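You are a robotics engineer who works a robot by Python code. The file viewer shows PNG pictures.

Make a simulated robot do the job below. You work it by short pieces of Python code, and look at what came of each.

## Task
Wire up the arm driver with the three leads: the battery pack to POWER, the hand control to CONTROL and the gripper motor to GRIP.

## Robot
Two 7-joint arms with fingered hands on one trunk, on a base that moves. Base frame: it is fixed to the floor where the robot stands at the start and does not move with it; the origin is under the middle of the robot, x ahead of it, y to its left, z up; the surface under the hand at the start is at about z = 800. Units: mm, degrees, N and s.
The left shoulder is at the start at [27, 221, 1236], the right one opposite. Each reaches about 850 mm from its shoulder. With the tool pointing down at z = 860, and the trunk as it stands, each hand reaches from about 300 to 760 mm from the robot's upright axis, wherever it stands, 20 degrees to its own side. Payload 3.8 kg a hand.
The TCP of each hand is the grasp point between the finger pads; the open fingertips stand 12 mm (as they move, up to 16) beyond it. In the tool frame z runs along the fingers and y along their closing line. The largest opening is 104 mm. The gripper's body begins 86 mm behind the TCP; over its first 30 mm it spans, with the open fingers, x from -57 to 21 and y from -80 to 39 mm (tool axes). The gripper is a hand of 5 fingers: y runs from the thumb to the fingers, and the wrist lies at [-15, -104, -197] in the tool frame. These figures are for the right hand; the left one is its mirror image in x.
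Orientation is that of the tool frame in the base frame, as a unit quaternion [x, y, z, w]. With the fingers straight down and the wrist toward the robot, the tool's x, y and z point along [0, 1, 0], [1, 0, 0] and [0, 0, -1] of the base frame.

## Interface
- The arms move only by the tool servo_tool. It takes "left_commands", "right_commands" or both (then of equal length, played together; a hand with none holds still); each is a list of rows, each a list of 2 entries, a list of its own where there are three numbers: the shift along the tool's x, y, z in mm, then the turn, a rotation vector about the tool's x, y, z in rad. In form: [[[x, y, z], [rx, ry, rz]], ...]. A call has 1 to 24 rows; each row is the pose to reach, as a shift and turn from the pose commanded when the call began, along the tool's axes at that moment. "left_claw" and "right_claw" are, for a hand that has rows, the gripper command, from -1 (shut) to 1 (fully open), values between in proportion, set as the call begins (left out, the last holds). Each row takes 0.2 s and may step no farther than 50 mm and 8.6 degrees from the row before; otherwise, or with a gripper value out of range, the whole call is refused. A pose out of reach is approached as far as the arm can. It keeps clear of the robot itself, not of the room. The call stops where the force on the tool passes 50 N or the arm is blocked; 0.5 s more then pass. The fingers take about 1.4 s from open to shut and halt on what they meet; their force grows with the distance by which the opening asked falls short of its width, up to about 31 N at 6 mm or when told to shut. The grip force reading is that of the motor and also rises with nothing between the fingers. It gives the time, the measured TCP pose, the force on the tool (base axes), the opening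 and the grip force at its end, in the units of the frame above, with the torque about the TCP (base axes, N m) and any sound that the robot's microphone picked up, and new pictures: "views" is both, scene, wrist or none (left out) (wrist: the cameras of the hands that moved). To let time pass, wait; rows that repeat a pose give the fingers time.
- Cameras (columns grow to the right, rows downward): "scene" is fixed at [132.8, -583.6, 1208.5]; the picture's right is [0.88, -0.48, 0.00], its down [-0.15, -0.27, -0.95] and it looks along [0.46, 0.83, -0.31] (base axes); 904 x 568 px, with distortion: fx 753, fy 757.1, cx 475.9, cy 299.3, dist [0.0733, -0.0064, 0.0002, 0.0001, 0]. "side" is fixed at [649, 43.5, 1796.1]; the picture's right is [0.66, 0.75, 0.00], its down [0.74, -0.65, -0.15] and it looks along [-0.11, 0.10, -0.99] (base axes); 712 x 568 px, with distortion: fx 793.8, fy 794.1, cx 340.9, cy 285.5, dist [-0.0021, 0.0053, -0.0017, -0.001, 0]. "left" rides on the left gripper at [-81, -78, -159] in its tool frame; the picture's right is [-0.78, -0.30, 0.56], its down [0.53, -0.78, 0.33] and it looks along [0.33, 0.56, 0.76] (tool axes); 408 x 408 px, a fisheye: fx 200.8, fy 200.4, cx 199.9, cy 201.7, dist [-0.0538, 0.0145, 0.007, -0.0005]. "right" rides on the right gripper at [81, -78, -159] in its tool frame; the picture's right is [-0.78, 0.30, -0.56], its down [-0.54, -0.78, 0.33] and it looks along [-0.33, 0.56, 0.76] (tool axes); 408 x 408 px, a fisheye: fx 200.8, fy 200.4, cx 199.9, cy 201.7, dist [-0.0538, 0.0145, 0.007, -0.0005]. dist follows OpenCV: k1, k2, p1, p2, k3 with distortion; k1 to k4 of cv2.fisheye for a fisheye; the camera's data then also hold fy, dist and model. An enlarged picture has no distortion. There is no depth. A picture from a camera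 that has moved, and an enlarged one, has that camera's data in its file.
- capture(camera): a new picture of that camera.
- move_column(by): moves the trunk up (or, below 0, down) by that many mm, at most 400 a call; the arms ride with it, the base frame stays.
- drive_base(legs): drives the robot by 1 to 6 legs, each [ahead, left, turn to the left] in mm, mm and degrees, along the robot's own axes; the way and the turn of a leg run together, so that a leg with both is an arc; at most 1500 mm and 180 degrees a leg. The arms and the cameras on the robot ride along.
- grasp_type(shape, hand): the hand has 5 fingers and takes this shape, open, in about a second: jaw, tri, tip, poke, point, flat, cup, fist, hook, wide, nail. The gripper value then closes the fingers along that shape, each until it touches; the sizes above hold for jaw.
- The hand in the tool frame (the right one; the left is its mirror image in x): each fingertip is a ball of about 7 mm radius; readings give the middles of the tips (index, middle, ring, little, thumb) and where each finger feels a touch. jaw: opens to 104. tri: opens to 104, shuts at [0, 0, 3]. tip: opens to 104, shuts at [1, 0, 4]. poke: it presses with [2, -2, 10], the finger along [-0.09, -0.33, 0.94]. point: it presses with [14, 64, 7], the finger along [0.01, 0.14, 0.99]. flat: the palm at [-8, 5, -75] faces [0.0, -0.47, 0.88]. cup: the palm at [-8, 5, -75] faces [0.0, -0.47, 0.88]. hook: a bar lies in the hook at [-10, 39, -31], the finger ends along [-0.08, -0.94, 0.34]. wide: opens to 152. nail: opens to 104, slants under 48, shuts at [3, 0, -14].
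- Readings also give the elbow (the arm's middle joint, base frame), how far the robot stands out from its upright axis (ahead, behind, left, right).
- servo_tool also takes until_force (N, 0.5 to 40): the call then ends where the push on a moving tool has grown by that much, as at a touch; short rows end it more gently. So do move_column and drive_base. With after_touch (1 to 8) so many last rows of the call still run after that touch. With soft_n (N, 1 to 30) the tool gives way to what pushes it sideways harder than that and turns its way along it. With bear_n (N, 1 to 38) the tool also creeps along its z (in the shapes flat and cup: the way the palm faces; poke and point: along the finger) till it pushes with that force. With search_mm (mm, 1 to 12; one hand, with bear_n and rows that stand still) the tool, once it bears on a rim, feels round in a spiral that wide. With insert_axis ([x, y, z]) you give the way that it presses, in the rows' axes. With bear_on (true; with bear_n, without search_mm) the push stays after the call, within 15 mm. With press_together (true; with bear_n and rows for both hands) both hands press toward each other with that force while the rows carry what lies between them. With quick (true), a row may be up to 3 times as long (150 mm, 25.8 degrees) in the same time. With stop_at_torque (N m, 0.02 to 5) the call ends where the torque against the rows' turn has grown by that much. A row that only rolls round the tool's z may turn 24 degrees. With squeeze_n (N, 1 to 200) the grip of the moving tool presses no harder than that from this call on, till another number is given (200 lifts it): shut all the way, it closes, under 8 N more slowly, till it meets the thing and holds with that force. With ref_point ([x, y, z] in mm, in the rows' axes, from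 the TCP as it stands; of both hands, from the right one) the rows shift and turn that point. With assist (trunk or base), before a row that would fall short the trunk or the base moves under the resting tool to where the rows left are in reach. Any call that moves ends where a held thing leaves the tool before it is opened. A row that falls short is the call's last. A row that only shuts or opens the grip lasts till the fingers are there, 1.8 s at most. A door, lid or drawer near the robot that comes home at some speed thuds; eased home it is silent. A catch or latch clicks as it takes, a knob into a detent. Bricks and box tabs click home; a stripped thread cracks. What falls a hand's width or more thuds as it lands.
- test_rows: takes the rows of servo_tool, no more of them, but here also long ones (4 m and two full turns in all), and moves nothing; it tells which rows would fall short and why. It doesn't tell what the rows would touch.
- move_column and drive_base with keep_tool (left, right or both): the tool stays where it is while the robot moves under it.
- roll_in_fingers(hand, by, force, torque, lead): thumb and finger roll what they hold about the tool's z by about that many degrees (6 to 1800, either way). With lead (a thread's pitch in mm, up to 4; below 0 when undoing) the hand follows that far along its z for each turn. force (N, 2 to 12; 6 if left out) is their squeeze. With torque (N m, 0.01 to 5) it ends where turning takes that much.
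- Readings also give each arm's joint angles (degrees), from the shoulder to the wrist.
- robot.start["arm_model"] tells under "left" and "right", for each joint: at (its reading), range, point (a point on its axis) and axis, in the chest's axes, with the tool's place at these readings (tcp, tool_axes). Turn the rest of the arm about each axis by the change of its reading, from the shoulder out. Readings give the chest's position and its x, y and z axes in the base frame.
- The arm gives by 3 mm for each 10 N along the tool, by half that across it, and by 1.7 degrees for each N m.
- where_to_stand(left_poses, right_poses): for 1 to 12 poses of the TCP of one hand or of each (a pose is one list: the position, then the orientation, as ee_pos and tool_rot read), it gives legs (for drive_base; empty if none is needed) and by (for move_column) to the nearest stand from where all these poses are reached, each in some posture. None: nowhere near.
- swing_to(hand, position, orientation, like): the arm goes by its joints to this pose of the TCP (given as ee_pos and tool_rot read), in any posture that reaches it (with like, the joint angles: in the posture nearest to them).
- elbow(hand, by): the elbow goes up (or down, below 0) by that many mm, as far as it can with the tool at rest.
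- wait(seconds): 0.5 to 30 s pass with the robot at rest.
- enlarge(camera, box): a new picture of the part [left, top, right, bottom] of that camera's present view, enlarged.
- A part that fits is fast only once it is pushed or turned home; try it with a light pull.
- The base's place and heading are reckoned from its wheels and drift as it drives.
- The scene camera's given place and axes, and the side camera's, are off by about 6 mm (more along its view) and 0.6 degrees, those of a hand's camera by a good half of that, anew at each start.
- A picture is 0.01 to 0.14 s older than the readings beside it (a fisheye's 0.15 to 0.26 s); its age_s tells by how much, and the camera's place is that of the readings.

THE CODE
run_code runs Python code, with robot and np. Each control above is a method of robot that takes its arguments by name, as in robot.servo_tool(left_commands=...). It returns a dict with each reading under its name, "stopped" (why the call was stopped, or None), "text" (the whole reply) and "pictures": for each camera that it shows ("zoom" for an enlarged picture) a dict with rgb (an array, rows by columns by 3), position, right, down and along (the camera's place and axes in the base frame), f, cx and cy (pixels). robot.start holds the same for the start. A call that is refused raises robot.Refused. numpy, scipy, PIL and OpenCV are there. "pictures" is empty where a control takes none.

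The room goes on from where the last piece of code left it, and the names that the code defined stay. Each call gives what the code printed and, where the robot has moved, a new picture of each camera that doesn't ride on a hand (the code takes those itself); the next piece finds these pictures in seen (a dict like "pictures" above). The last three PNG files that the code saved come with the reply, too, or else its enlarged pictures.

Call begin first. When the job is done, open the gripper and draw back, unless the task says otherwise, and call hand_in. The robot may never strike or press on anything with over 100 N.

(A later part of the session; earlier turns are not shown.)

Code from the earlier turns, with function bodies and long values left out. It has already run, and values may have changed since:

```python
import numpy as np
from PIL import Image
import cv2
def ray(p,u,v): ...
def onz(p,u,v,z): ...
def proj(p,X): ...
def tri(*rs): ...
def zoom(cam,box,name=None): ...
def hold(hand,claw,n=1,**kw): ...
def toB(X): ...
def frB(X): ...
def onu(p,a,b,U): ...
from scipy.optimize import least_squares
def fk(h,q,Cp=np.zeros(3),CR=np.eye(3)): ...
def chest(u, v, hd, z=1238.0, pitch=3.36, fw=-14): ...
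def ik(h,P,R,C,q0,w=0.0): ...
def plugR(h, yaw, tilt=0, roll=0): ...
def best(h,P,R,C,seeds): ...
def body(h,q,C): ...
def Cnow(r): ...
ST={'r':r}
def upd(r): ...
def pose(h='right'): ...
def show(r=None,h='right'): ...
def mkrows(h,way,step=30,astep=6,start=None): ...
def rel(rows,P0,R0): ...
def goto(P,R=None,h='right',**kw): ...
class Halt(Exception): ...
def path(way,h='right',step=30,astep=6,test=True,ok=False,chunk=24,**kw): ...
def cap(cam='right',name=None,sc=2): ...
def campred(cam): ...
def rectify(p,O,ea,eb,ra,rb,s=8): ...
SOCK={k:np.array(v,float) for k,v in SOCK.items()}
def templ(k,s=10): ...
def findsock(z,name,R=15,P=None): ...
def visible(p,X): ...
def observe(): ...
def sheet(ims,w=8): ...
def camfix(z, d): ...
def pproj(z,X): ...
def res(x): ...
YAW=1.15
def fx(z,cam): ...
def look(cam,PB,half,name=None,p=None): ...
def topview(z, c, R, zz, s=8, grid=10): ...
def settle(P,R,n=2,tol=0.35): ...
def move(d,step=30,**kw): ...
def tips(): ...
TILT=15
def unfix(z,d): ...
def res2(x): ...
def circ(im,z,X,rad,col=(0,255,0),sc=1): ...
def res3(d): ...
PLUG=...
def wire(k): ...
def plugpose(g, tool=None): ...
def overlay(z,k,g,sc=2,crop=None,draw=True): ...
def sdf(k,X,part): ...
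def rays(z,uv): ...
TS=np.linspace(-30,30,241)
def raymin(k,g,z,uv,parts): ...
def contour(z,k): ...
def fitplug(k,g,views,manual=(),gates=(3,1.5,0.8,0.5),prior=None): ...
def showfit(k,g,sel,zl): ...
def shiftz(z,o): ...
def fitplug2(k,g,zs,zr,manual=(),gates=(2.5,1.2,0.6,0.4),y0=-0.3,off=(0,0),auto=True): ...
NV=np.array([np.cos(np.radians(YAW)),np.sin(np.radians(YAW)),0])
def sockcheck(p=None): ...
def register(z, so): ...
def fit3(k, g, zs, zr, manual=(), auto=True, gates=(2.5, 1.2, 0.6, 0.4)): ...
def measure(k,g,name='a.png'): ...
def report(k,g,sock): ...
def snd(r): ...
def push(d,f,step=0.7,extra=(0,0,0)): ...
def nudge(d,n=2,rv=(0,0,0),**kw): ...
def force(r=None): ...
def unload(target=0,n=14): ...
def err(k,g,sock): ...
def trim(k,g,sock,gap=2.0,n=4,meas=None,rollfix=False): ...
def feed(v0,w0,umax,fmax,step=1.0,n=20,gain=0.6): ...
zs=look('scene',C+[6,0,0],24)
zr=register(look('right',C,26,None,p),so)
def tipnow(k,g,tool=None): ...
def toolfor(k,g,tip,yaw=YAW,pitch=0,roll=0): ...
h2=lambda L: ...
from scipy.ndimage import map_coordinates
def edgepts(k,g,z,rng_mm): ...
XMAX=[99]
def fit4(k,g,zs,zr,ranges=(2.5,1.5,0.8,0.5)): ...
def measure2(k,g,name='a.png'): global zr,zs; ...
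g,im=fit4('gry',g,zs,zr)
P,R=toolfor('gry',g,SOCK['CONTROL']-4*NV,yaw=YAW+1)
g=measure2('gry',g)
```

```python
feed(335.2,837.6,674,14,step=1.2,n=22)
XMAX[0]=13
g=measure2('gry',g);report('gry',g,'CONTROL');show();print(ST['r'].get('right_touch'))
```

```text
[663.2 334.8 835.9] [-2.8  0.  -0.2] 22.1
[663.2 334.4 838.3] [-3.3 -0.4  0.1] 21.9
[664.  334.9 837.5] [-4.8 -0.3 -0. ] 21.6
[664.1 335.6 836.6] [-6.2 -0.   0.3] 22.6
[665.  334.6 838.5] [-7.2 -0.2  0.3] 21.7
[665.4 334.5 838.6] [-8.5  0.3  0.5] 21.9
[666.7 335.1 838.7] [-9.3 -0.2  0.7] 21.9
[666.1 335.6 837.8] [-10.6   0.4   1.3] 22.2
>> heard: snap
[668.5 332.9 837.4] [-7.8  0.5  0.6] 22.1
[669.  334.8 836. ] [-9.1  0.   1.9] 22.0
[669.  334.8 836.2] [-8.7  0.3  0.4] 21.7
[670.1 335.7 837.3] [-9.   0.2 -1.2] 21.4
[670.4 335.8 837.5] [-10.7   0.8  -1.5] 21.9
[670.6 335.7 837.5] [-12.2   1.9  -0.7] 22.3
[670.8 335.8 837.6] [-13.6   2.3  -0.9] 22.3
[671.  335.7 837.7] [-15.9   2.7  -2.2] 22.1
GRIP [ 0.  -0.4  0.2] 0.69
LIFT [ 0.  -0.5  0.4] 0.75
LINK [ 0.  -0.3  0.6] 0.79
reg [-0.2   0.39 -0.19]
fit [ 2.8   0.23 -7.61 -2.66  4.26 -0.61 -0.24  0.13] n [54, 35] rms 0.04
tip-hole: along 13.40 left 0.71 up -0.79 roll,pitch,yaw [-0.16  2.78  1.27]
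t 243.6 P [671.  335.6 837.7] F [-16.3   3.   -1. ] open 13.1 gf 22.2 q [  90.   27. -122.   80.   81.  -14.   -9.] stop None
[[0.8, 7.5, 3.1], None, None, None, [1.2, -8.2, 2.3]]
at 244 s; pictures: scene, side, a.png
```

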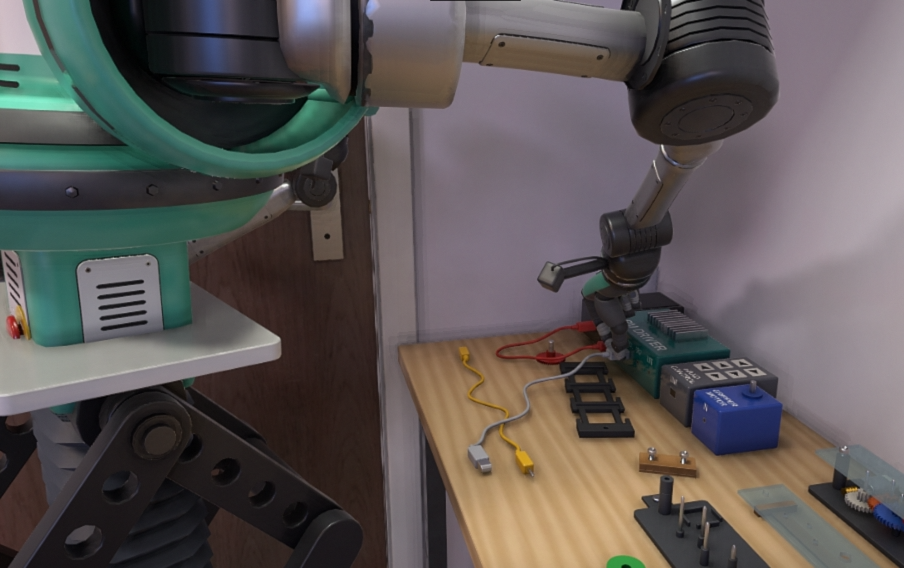

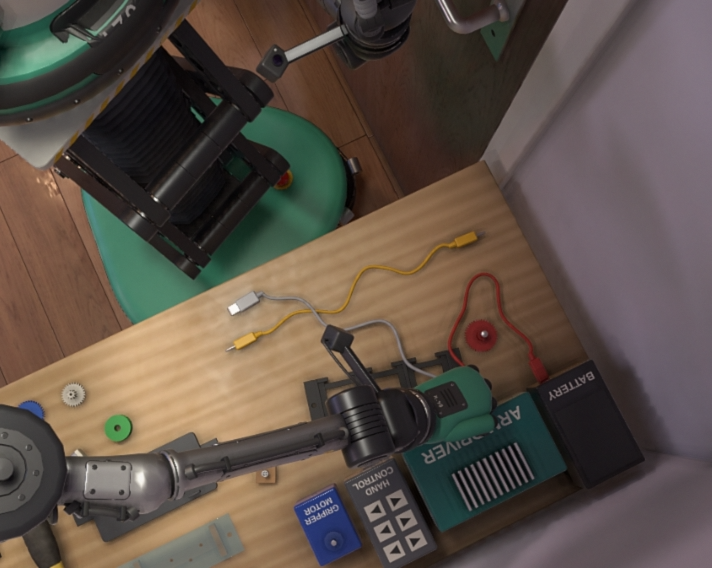

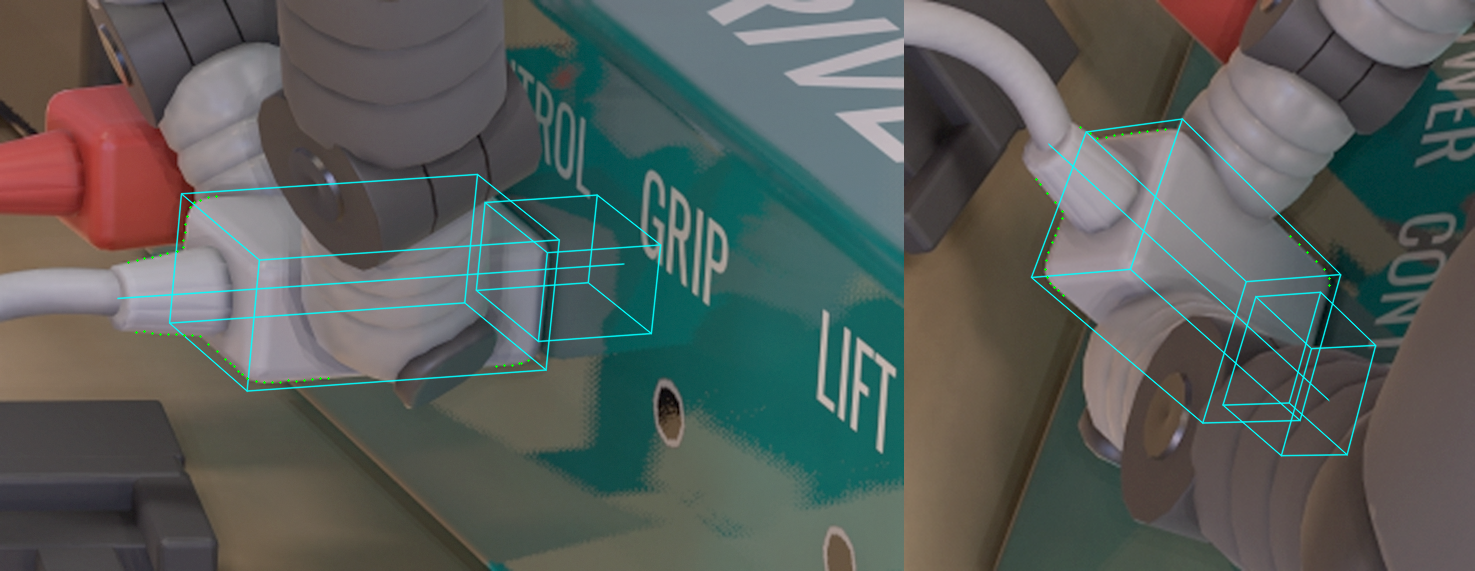

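```python
unload(-0.7)
r=upd(hold('right',-0.66,4));show();print(r['right_fingertips'],r.get('right_touch'))
r=move([-2,-0.5,16],step=2,until_force=4,ok=True);show();print(r.get('right_touch'))
if not r['stopped']: move([-5,0,28],step=8);show()
z=look('scene',SOCK['CONTROL']+[-20,20,0],45,'b.png')
```

```text
[670.8 335.9 837.6] [-13.9   1.2  -0.6]
[671.1 335.2 838.4] [-12.    0.   -0.2]
[670.7 335.2 838.3] [-9.5 -0.2 -0.2]
[668.9 336.2 837.1] [-6.9 -1.5 -0.2]
[668.8 336.2 836.8] [-4.5 -2.3 -0.3]
[669.7 334.2 837.7] [-1.5 -2.5 -0.6]
[669.6 334.3 837.7] [-1.  -3.  -0.2]
[669.2 334.  837.7] [ 0.  -1.4 -0.2]
[669.4 333.7 837.5] [-0.  -0.1 -0. ]
t 252.2 P [668.7 334.8 836.3] F [0.2 0.6 0.1] open 21.2 gf 8.5 q [  90.   28. -121.   81.   74.  -16.   -3.] stop None
[[1.6, 14.5, 3.1], [-8.0, -2.4, -58.4], [-24.5, -4.2, -66.2], [-36.6, -5.9, -70.9], [-1.2, -15.4, 2.7]] [[1.0, 8.5, 3.1], None, None, None, None]
STOPPED stopped in row 3 (right hand): the force on the tool changed by as much as was asked; the commanded pose now lies on the row's line, as far along as the tool got
t 253.4 P [668.6 334.2 838.5] F [ 0.8 -0.5 -0.4] open 17.2 gf 6.0 q [  90.   28. -121.   81.   73.  -16.   -2.] stop stopped in row 3 (right hand): the force on the tool changed by as much as was asked; the commanded pose now lies on the row's line, as far along as the tool got
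[[1.1, 8.0, 3.0], None, None, None, [-0.1, -7.3, 1.7]]
at 253 s; pictures: scene, side, b.png
```

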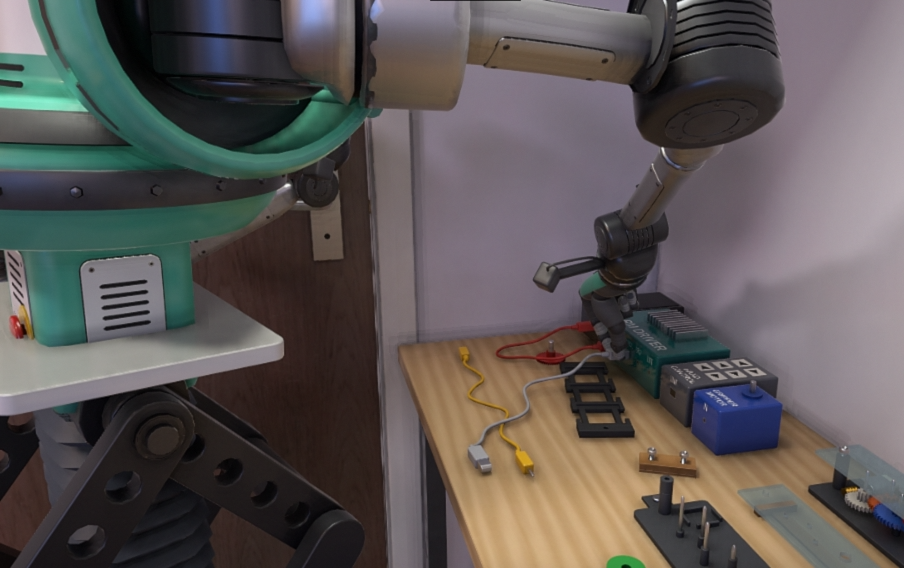

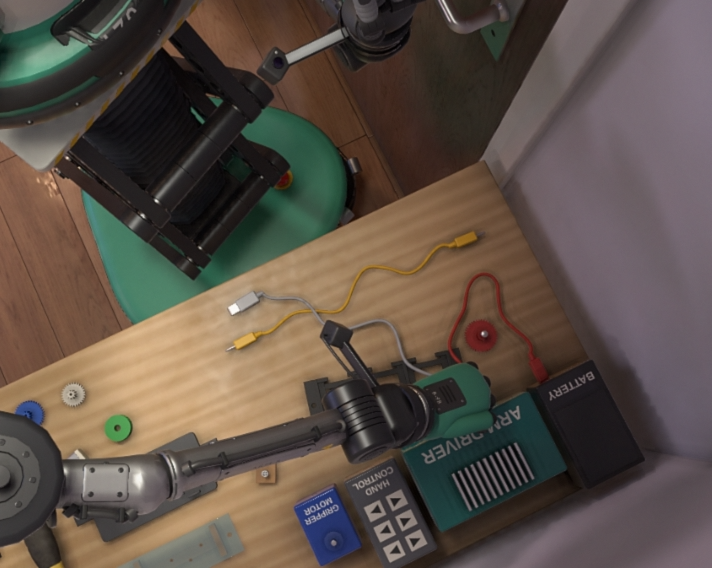

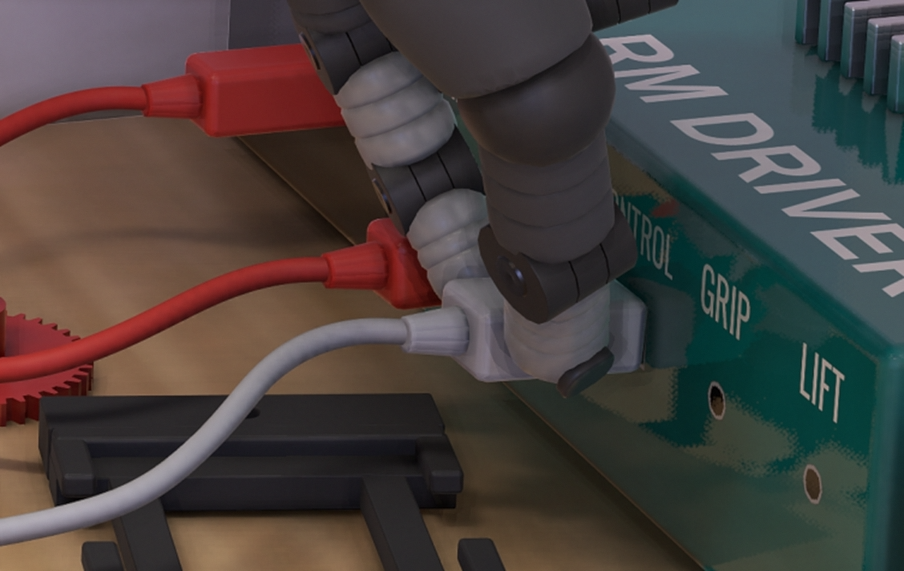

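```python
r=upd(hold('right',-0.56,6));show();print(r['right_fingertips'],r.get('right_touch'))
if r['right_grasp_force']<1.5:
    r=move([-2,0,16],step=2,until_force=4,ok=True);show();print(r.get('right_touch'))
    if not r['stopped']: move([-5,0,28],step=8);show()
z=look('scene',SOCK['CONTROL']+[-20,20,0],45,'b.png')
```

```text
t 255.2 P [668.8 333.8 838.8] F [ 0.5 -0.1 -0.3] open 21.8 gf 0.0 q [  90.   28. -121.   81.   74.  -16.   -3.] stop None
[[-0.6, 17.9, 4.0], [-8.3, -4.2, -49.4], [-25.5, -7.2, -56.7], [-35.4, -9.0, -63.0], [-1.4, -20.4, 3.5]] [[1.8, 25.9, 3.0], None, None, None, None]
t 257.4 P [666.2 334.5 855.7] F [ 0.   0.  -0.1] open 22.3 gf 0.2 q [  91.   29. -120.   84.   73.  -18.   -2.] stop None
None
t 258.7 P [660.9 334.  882.4] F [-0.1 -0.  -1.1] open 22.3 gf 0.0 q [  94.   31. -119.   88.   73.  -20.   -1.] stop None
at 259 s; pictures: scene, side, b.png
```

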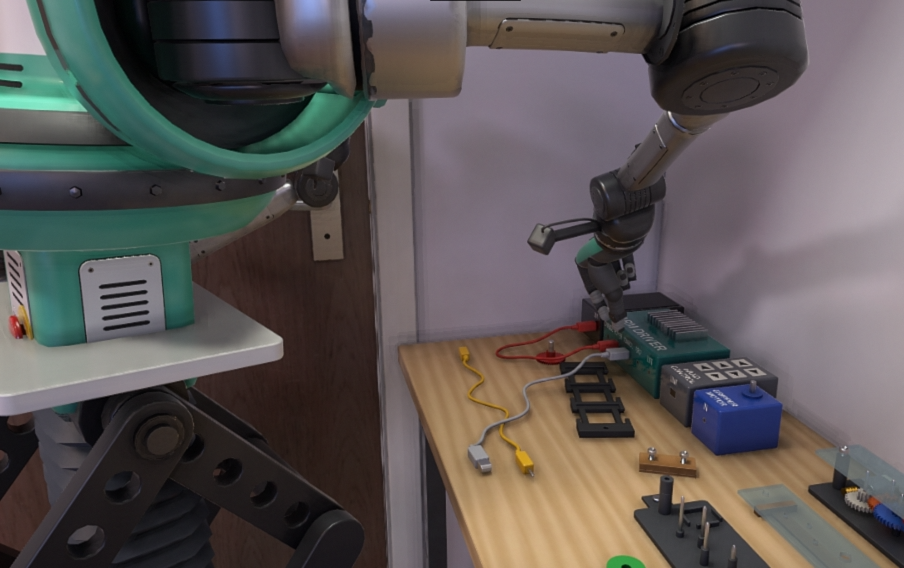

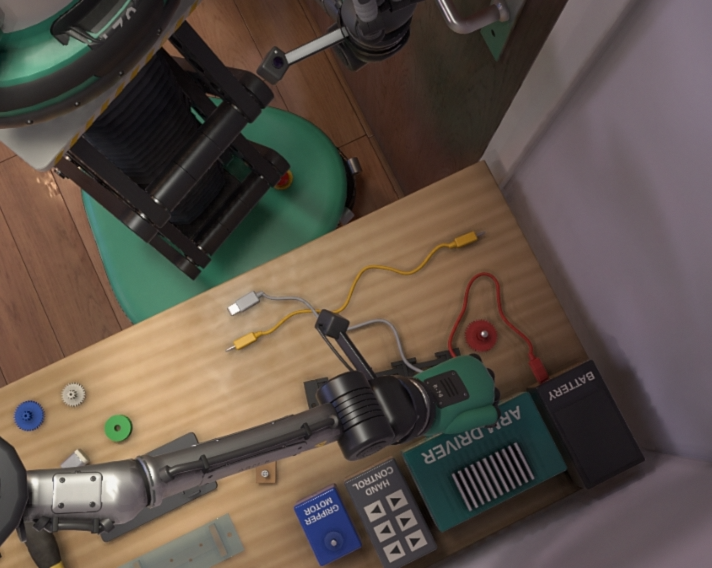

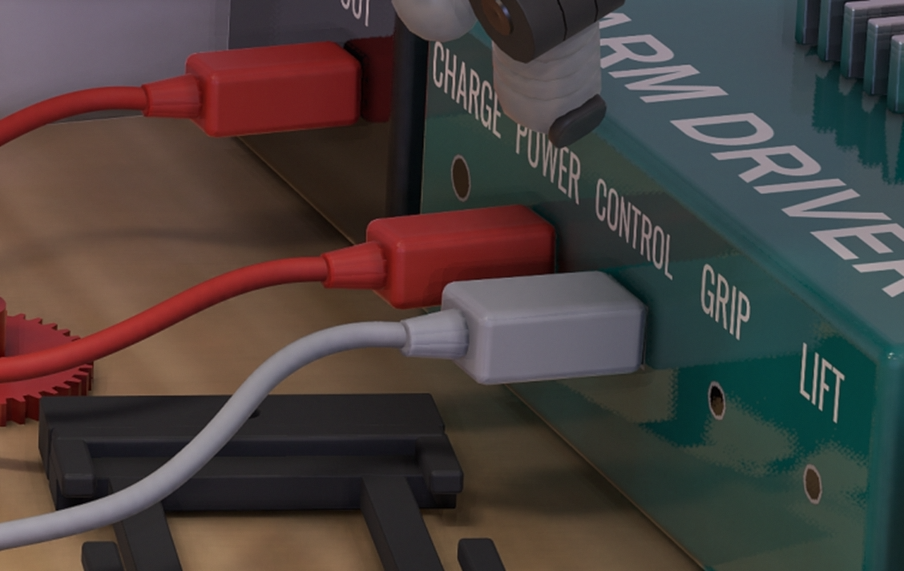

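```python
path([([600,270,905],plugR('right',-25,TILT)),([460,130,865],plugR('right',-78,TILT))],chunk=12,right_claw=-0.52);show();print(toB(ST['r']['right_elbow']))
upd(robot.wait(seconds=0.5))
p=cap('right','b.png')
z=look('right',[440,160,806],40,None,p)
Image.fromarray(np.concatenate([topview(z,[440,160],35,812,10),topview(z,[440,160],35,801.8,10)],1)).save('a.png')
```

```text
t 262.3 P [461.1 129.9 864.1] F [0.  0.  0.5] open 23.9 gf 0.0 q [  69.   42. -110.  137.   22. -108.  109.] stop None
[ 525.8  -125.14 1131.7 ]
at 263 s; pictures: scene, side, b.png, a.png
```

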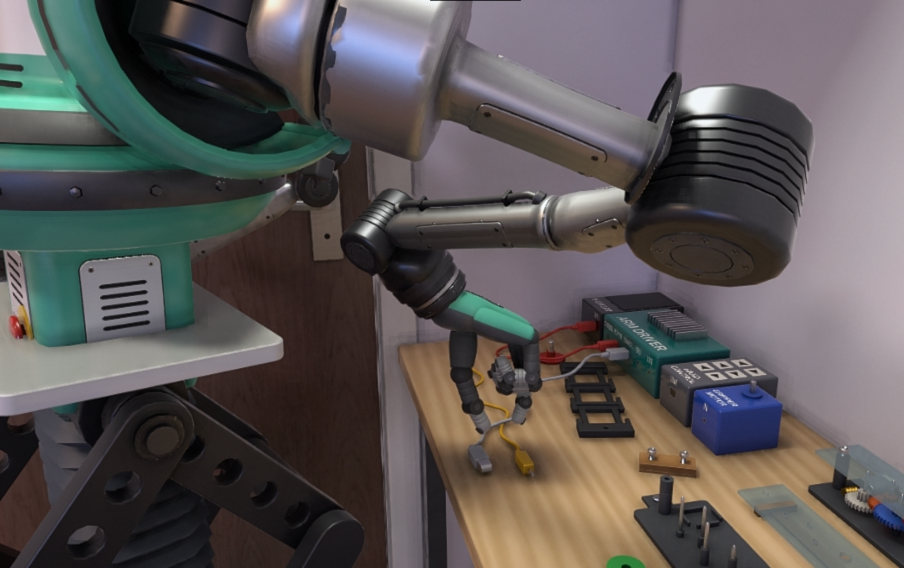

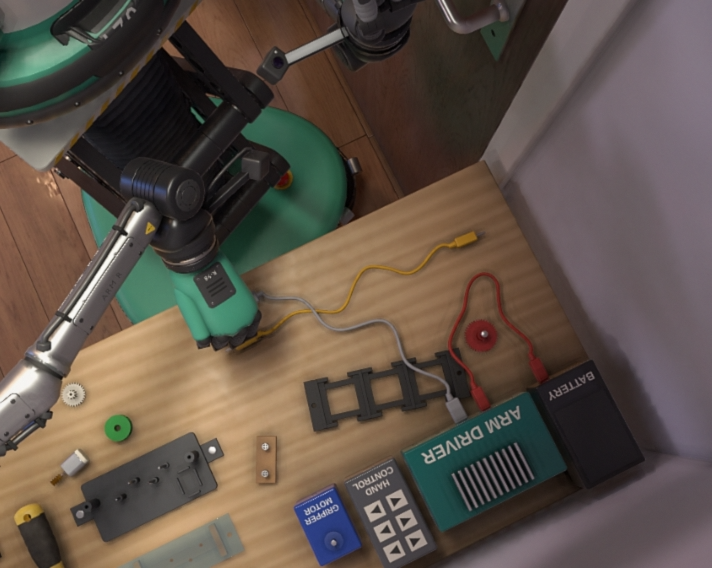

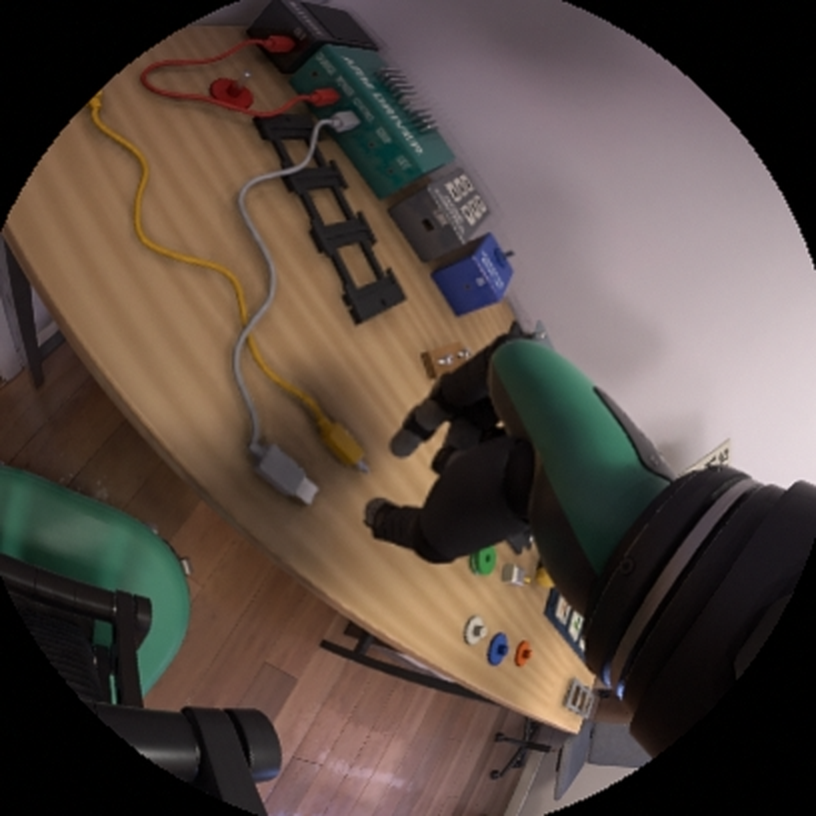

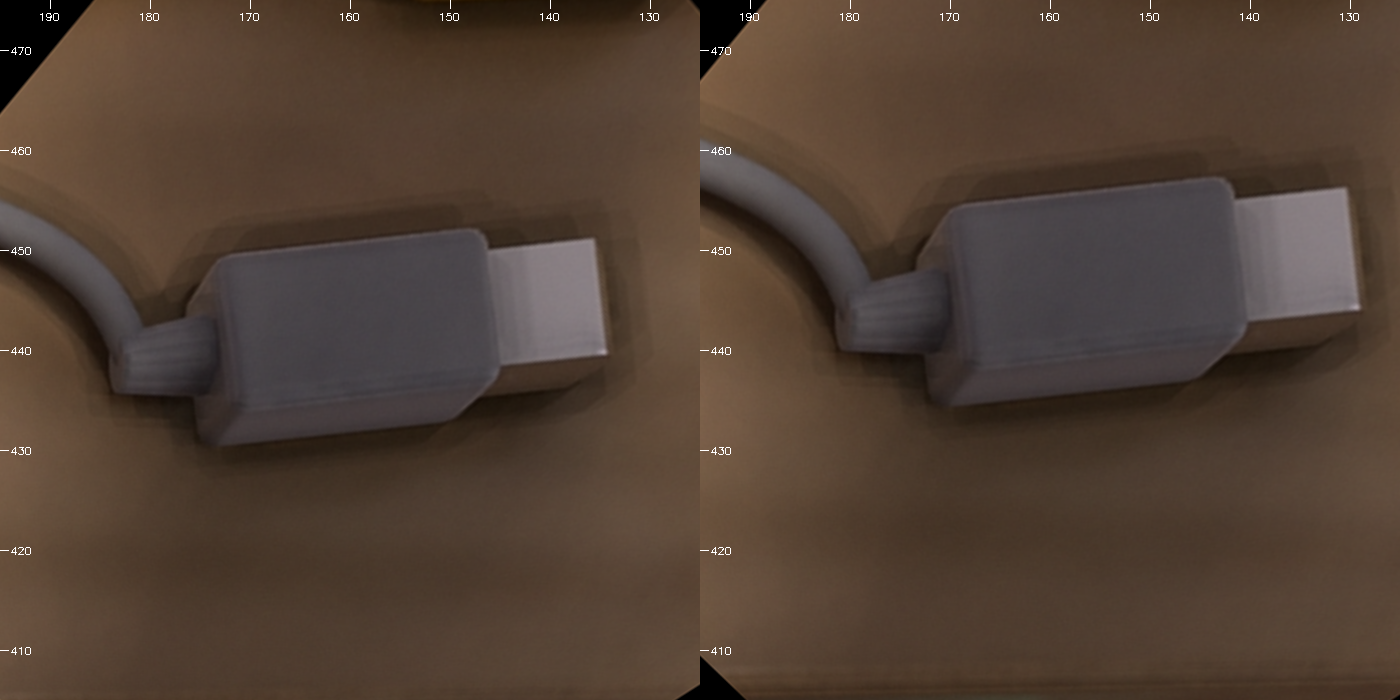

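```python
Rg=plugR('right',-83.7,TILT)
goto([443.5,163.5,838],Rg,step=15);show()
r=goto([443.5,163.5,819],Rg,step=3,until_force=3,ok=True);show();print(tips())
z=look('scene',[443,160,812],40,'a.png')
z=look('right',[443,160,808],35,'b.png')
```

```text
t 264.1 P [443.1 163.8 837.6] F [0.4 0.2 0. ] open 23.9 gf 0.2 q [  64.   31. -108.  127.   25. -112.  115.] stop None
t 265.9 P [442.4 162.5 818.7] F [-0.5 -0.2  0.2] open 23.9 gf 0.0 q [  63.   31. -109.  125.   23. -110.  115.] stop None
[[462.   163.53 814.43]
 [422.18 159.73 815.77]]
at 266 s; pictures: scene, side, a.png, b.png
```

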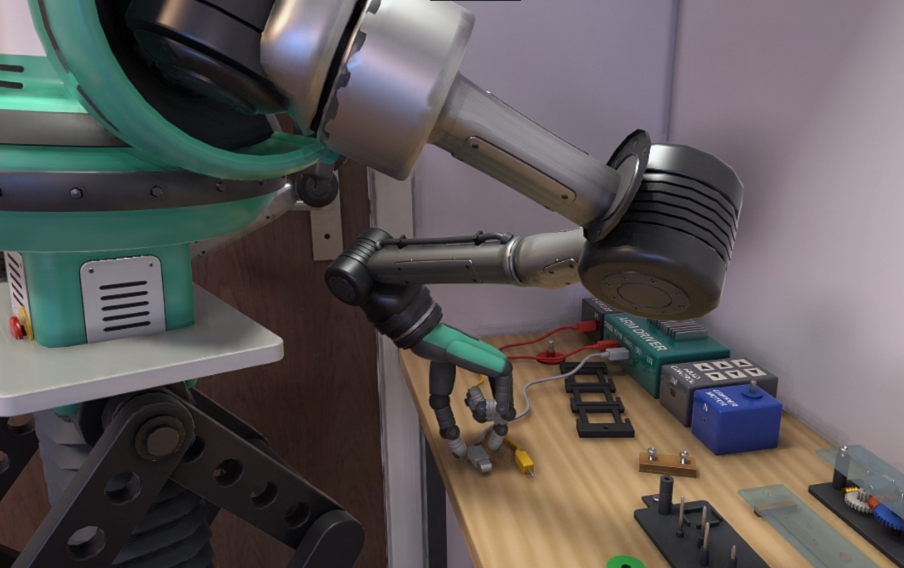

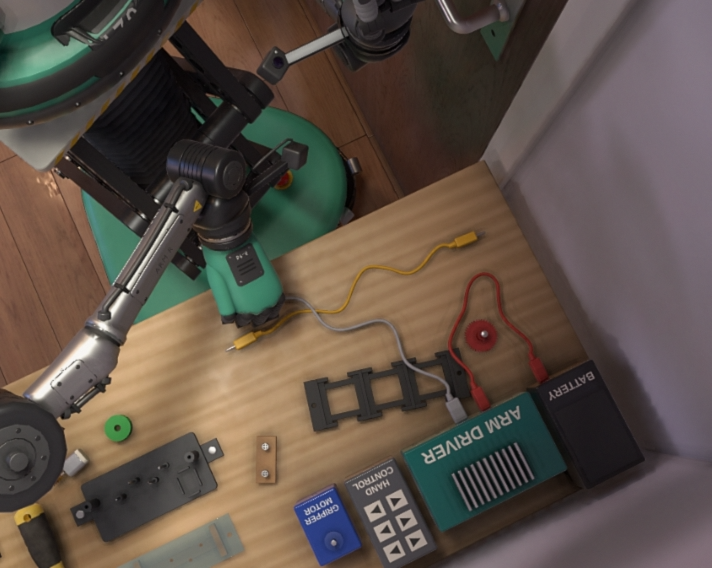

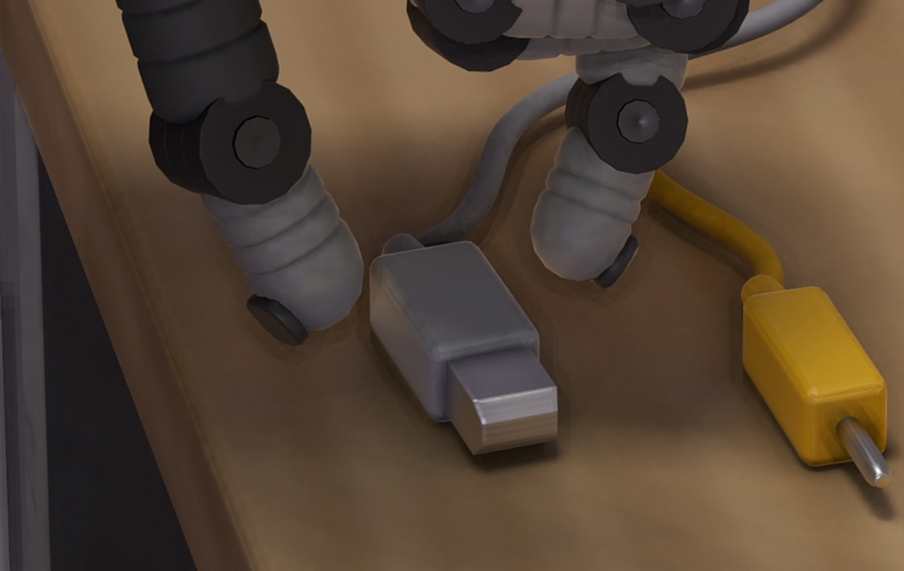

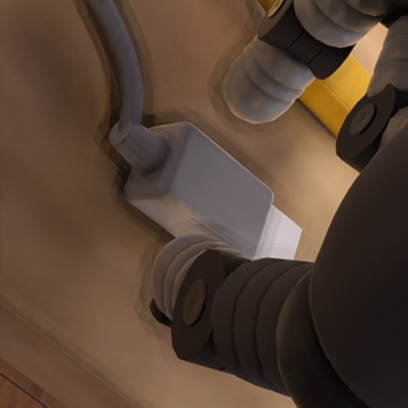

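```python
r=move([0.6,0.5,-6.2],step=1.5,until_force=2.5,ok=True);show()
r=upd(hold('right',-1,4,squeeze_n=22));show();print(r['right_fingertips'],r.get('right_touch'))
move([0,0,10],step=3);move([15,5,40],step=8);show();print(ST['r']['right_fingertips'],ST['r'].get('right_touch'))
z=look('scene',pose()[0],40,'a.png')
z=look('right',pose()[0],35,'b.png')
```

```text
t 267.3 P [442.4 163.7 812.7] F [ 0.7 -0.3  0.8] open 23.9 gf 0.0 q [  62.   31. -110.  124.   22. -109.  115.] stop None
t 268.8 P [442.4 163.6 812.8] F [ 0.  -0.1  0.5] open 11.8 gf 9.8 q [  62.   31. -110.  124.   22. -109.  115.] stop None
[[0.2, 12.4, 4.0], [-8.4, -4.4, -53.7], [-24.5, -6.5, -62.1], [-36.2, -7.8, -68.3], [-0.7, -14.5, 3.0]] [[1.7, 7.4, 4.0], None, None, None, [0.1, -8.2, 2.5]]
t 271.7 P [458.7 170.  863.9] F [ 0.  -0.1  0.3] open 11.8 gf 9.9 q [  67.   33. -105.  129.   28. -112.  112.] stop None
[[0.2, 12.4, 4.0], [-7.7, -2.1, -59.3], [-24.7, -4.8, -65.3], [-37.5, -4.7, -70.2], [-0.7, -14.5, 3.0]] [[1.7, 8.0, 3.8], None, None, None, [0.2, -7.4, 2.4]]
at 272 s; pictures: scene, side, a.png, b.png
```

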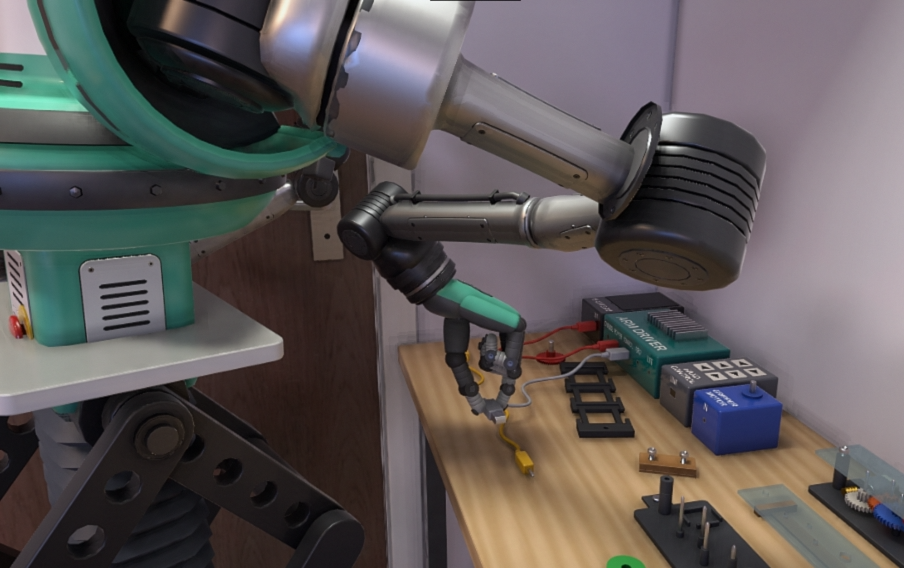

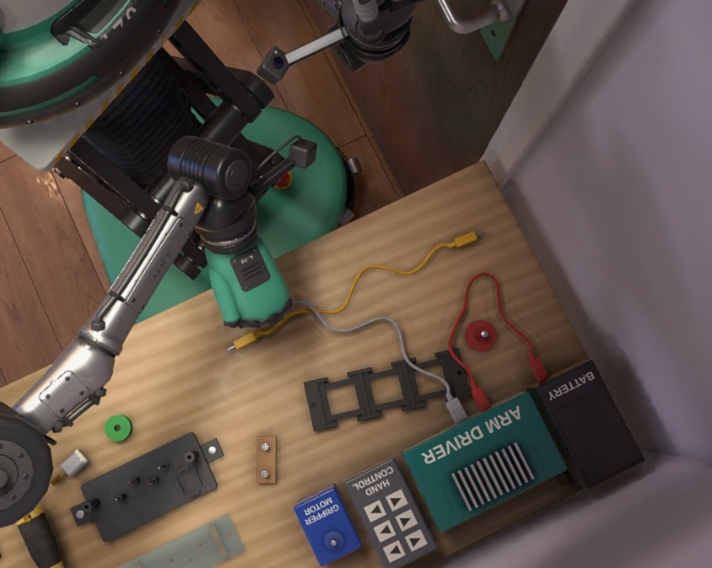

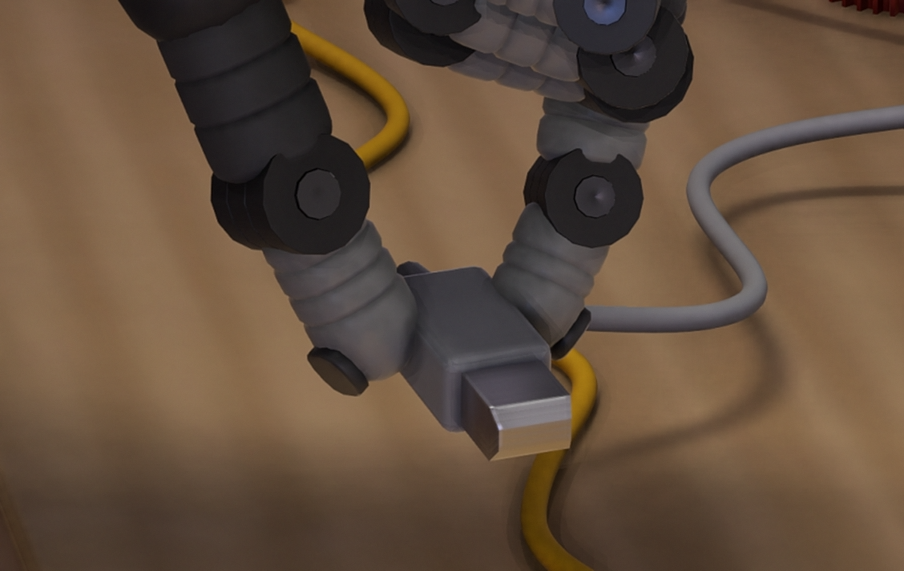

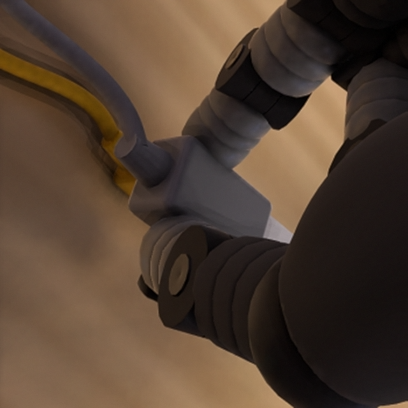

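```python
path([([555,175,885],plugR('right',-45,TILT)),([640,208,862],plugR('right',YAW,TILT))],step=12,astep=4);show();print(toB(ST['r']['right_elbow']))
XMAX[0]=99
g=measure2('gry',np.array([3.8,0.5,-7.7,-2.5,1,0.]));report('gry',g,'LINK')
```

```text
t 276.6 P [640.4 207.9 860.8] F [ 0.2 -0.2 -0.6] open 12.7 gf 9.8 q [  99.   50. -129.  105.   64.  -18.    3.] stop None
[ 534.91 -161.12 1244.2 ]
IN [0.  0.2 0.8] 0.72
reg [-0.37 -0.22 -0.39]
fit [ 6.17  1.21 -7.65 -1.72  1.55  0.45 -0.38 -0.08] n [77, 44] rms 0.06
tip-hole: along -18.50 left -1.66 up 24.44 roll,pitch,yaw [-2.02  1.45 -0.02]
at 277 s; pictures: scene, side, a.png
```

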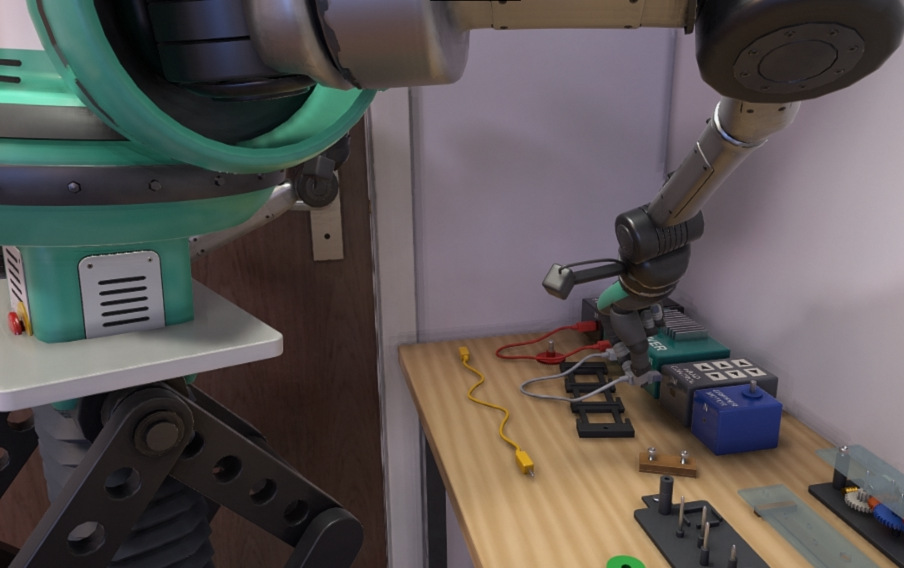

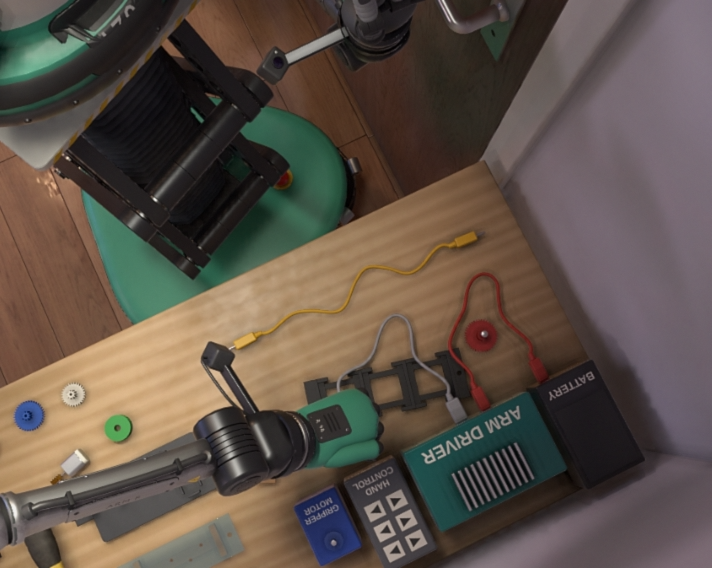

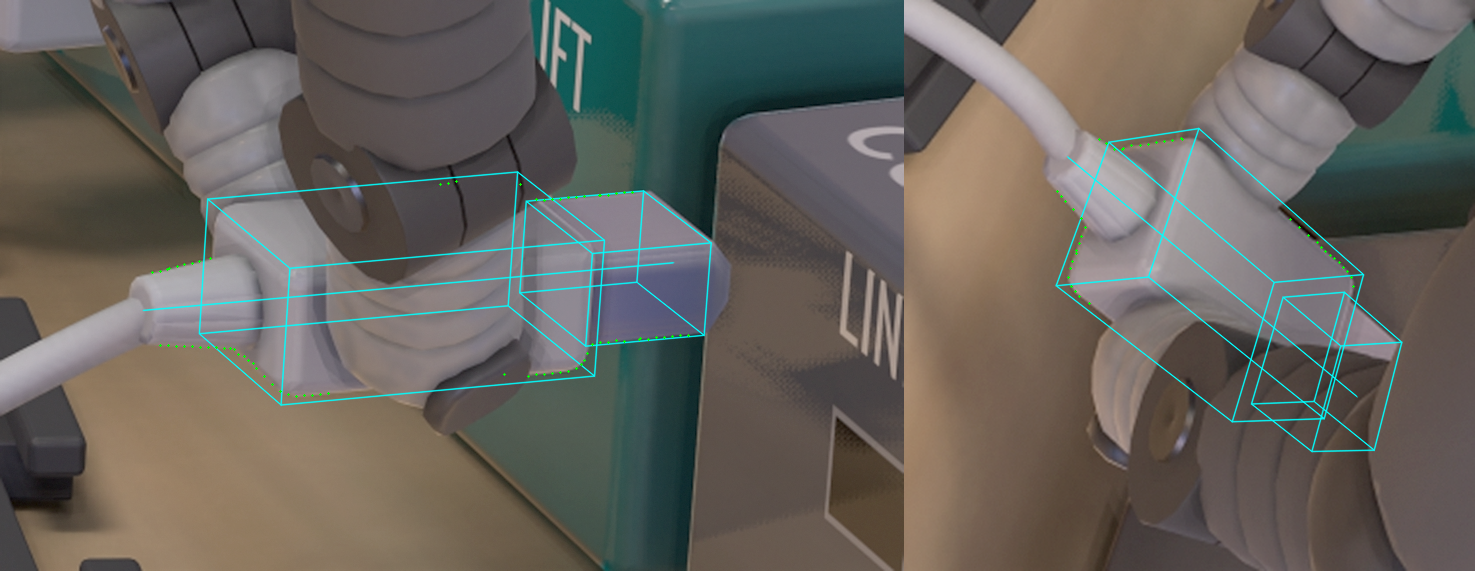

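```python
P,R=toolfor('gry',g,SOCK['LINK']-4.5*NV)
goto(P-[7,0,0],R,step=6);r=goto(P,R,step=3,until_force=3);show()
g=trim('gry',g,'LINK',gap=2,n=4,meas=measure2,rollfix=True);show();print(ST['r'].get('right_touch'))
```

```text
t 279.2 P [651.8 208.5 836.5] F [-0.1  0.1  0.2] open 12.7 gf 10.2 q [  91.   51. -124.  101.   58.  -15.    2.] stop None
IN [ 0.  -0.4  1.7] 0.7
reg [-0.81  0.3  -0.93]
fit [ 4.62  0.55 -7.75 -1.71  1.42  0.07 -0.42 -0.24] n [81, 45] rms 0.06
tip-hole: along -6.76 left -0.72 up 0.95 roll,pitch,yaw [ 0.33 -0.02 -0.09]
IN [0.  0.5 2.5] 0.68
reg [-1.12 -0.6  -1.4 ]
fit [ 5.06  1.65 -6.62 -1.69  1.15  0.22 -0.45  0.13] n [78, 44] rms 0.06
tip-hole: along -1.97 left -0.11 up -0.44 roll,pitch,yaw [ 0.36 -0.29  0.04]
t 281.0 P [656.3 207.5 835.2] F [ 0.1 -0.1 -0.2] open 12.7 gf 10.0 q [  92.   50. -125.  100.   60.  -14.    1.] stop None
[[0.4, 8.0, 4.6], None, None, None, [0.0, -7.6, 3.9]]
at 281 s; pictures: scene, side, a.png
```

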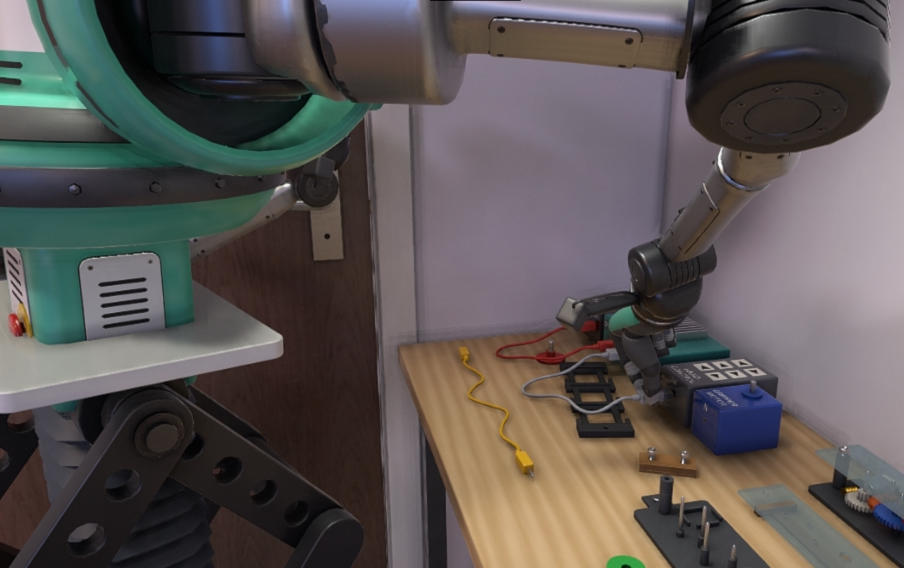

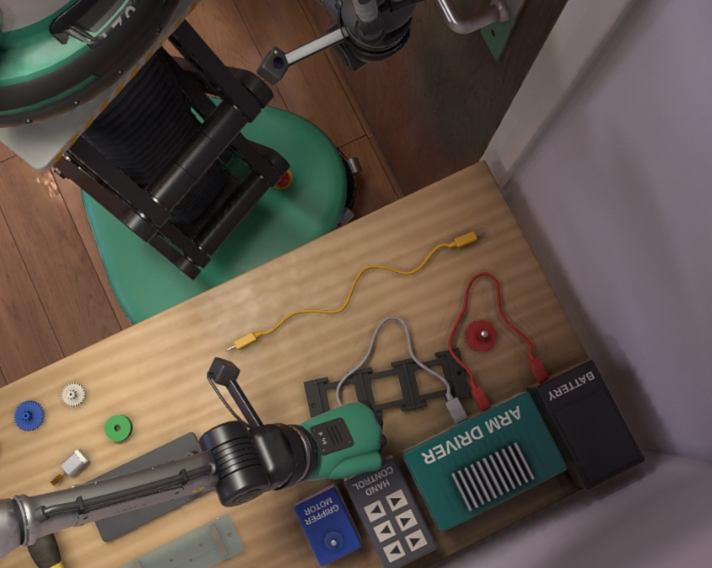

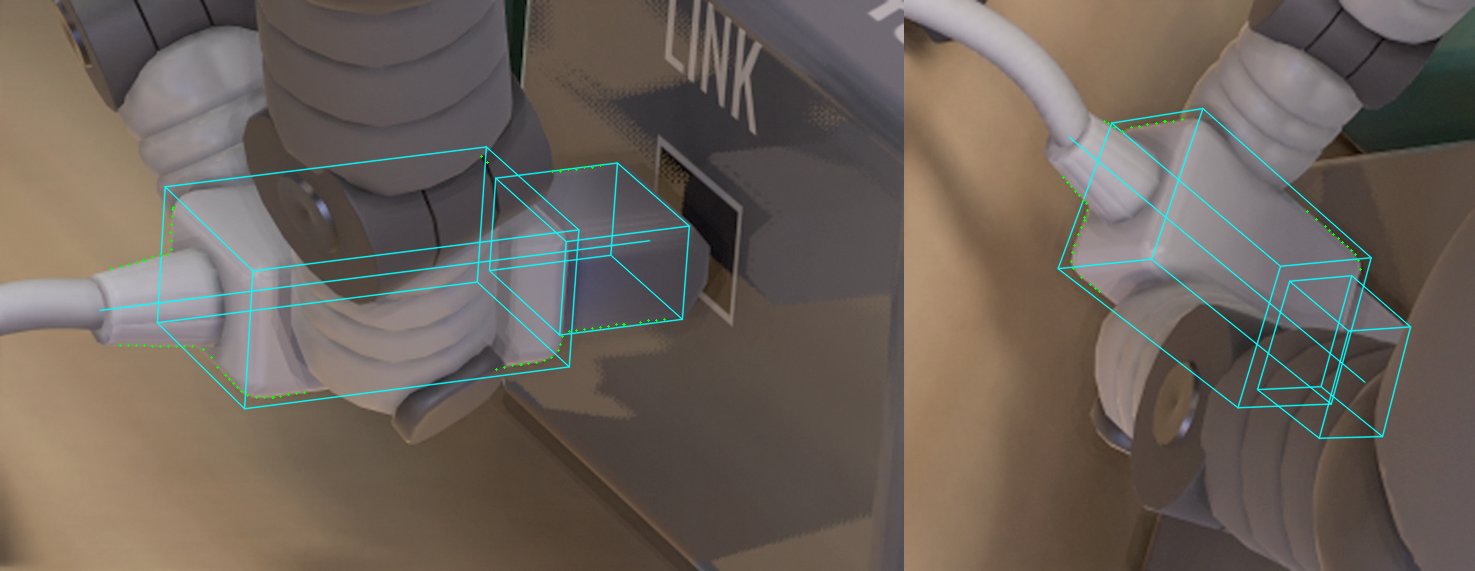

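```python
feed(208.3,836.3,663,6,n=12)
XMAX[0]=19
g=measure2('gry',np.array([4.8,1,-7.3,-1.7,1.2,0.2]));report('gry',g,'LINK');show();print(ST['r'].get('right_touch'))
```

```text
[657.1 211.4 835.7] [-0.2  0.1 -0.4] 9.4
[658.  208.4 838.1] [ 0.  -0.2 -0.8] 10.0
[658.2 206.7 835.7] [ 0.2  0.2 -0. ] 10.3
[658.3 208.  837. ] [-0.1  0.1  0.3] 9.8
[659.3 207.7 835.4] [ 0.1 -0.3 -0.1] 9.9
[660.5 209.  837. ] [-0.4  0.  -0. ] 9.4
[661.6 208.8 836.7] [-1.4 -0.2 -0.3] 9.5
[661.1 207.9 835.4] [-1.3  0.6 -0.1] 10.4
[664.1 207.7 835.6] [-1.7  0.  -0. ] 10.5
IN [ 0.   1.3 -0.1] 0.71
reg [ 0.13 -1.23 -0.01]
fit [ 4.1   0.84 -7.3  -3.    1.68  0.18 -0.31  0.19] n [71, 45] rms 0.06
tip-hole: along 3.59 left 0.36 up -0.27 roll,pitch,yaw [-0.81  0.15 -0.08]
t 288.4 P [662.7 208.9 836.3] F [-2.  -0.2  0. ] open 11.2 gf 10.3 q [  93.   50. -126.   99.   63.  -13.   -1.] stop None
[[0.9, 7.7, 4.5], None, None, None, [1.3, -7.7, 3.1]]
at 288 s; pictures: scene, side, a.png
```

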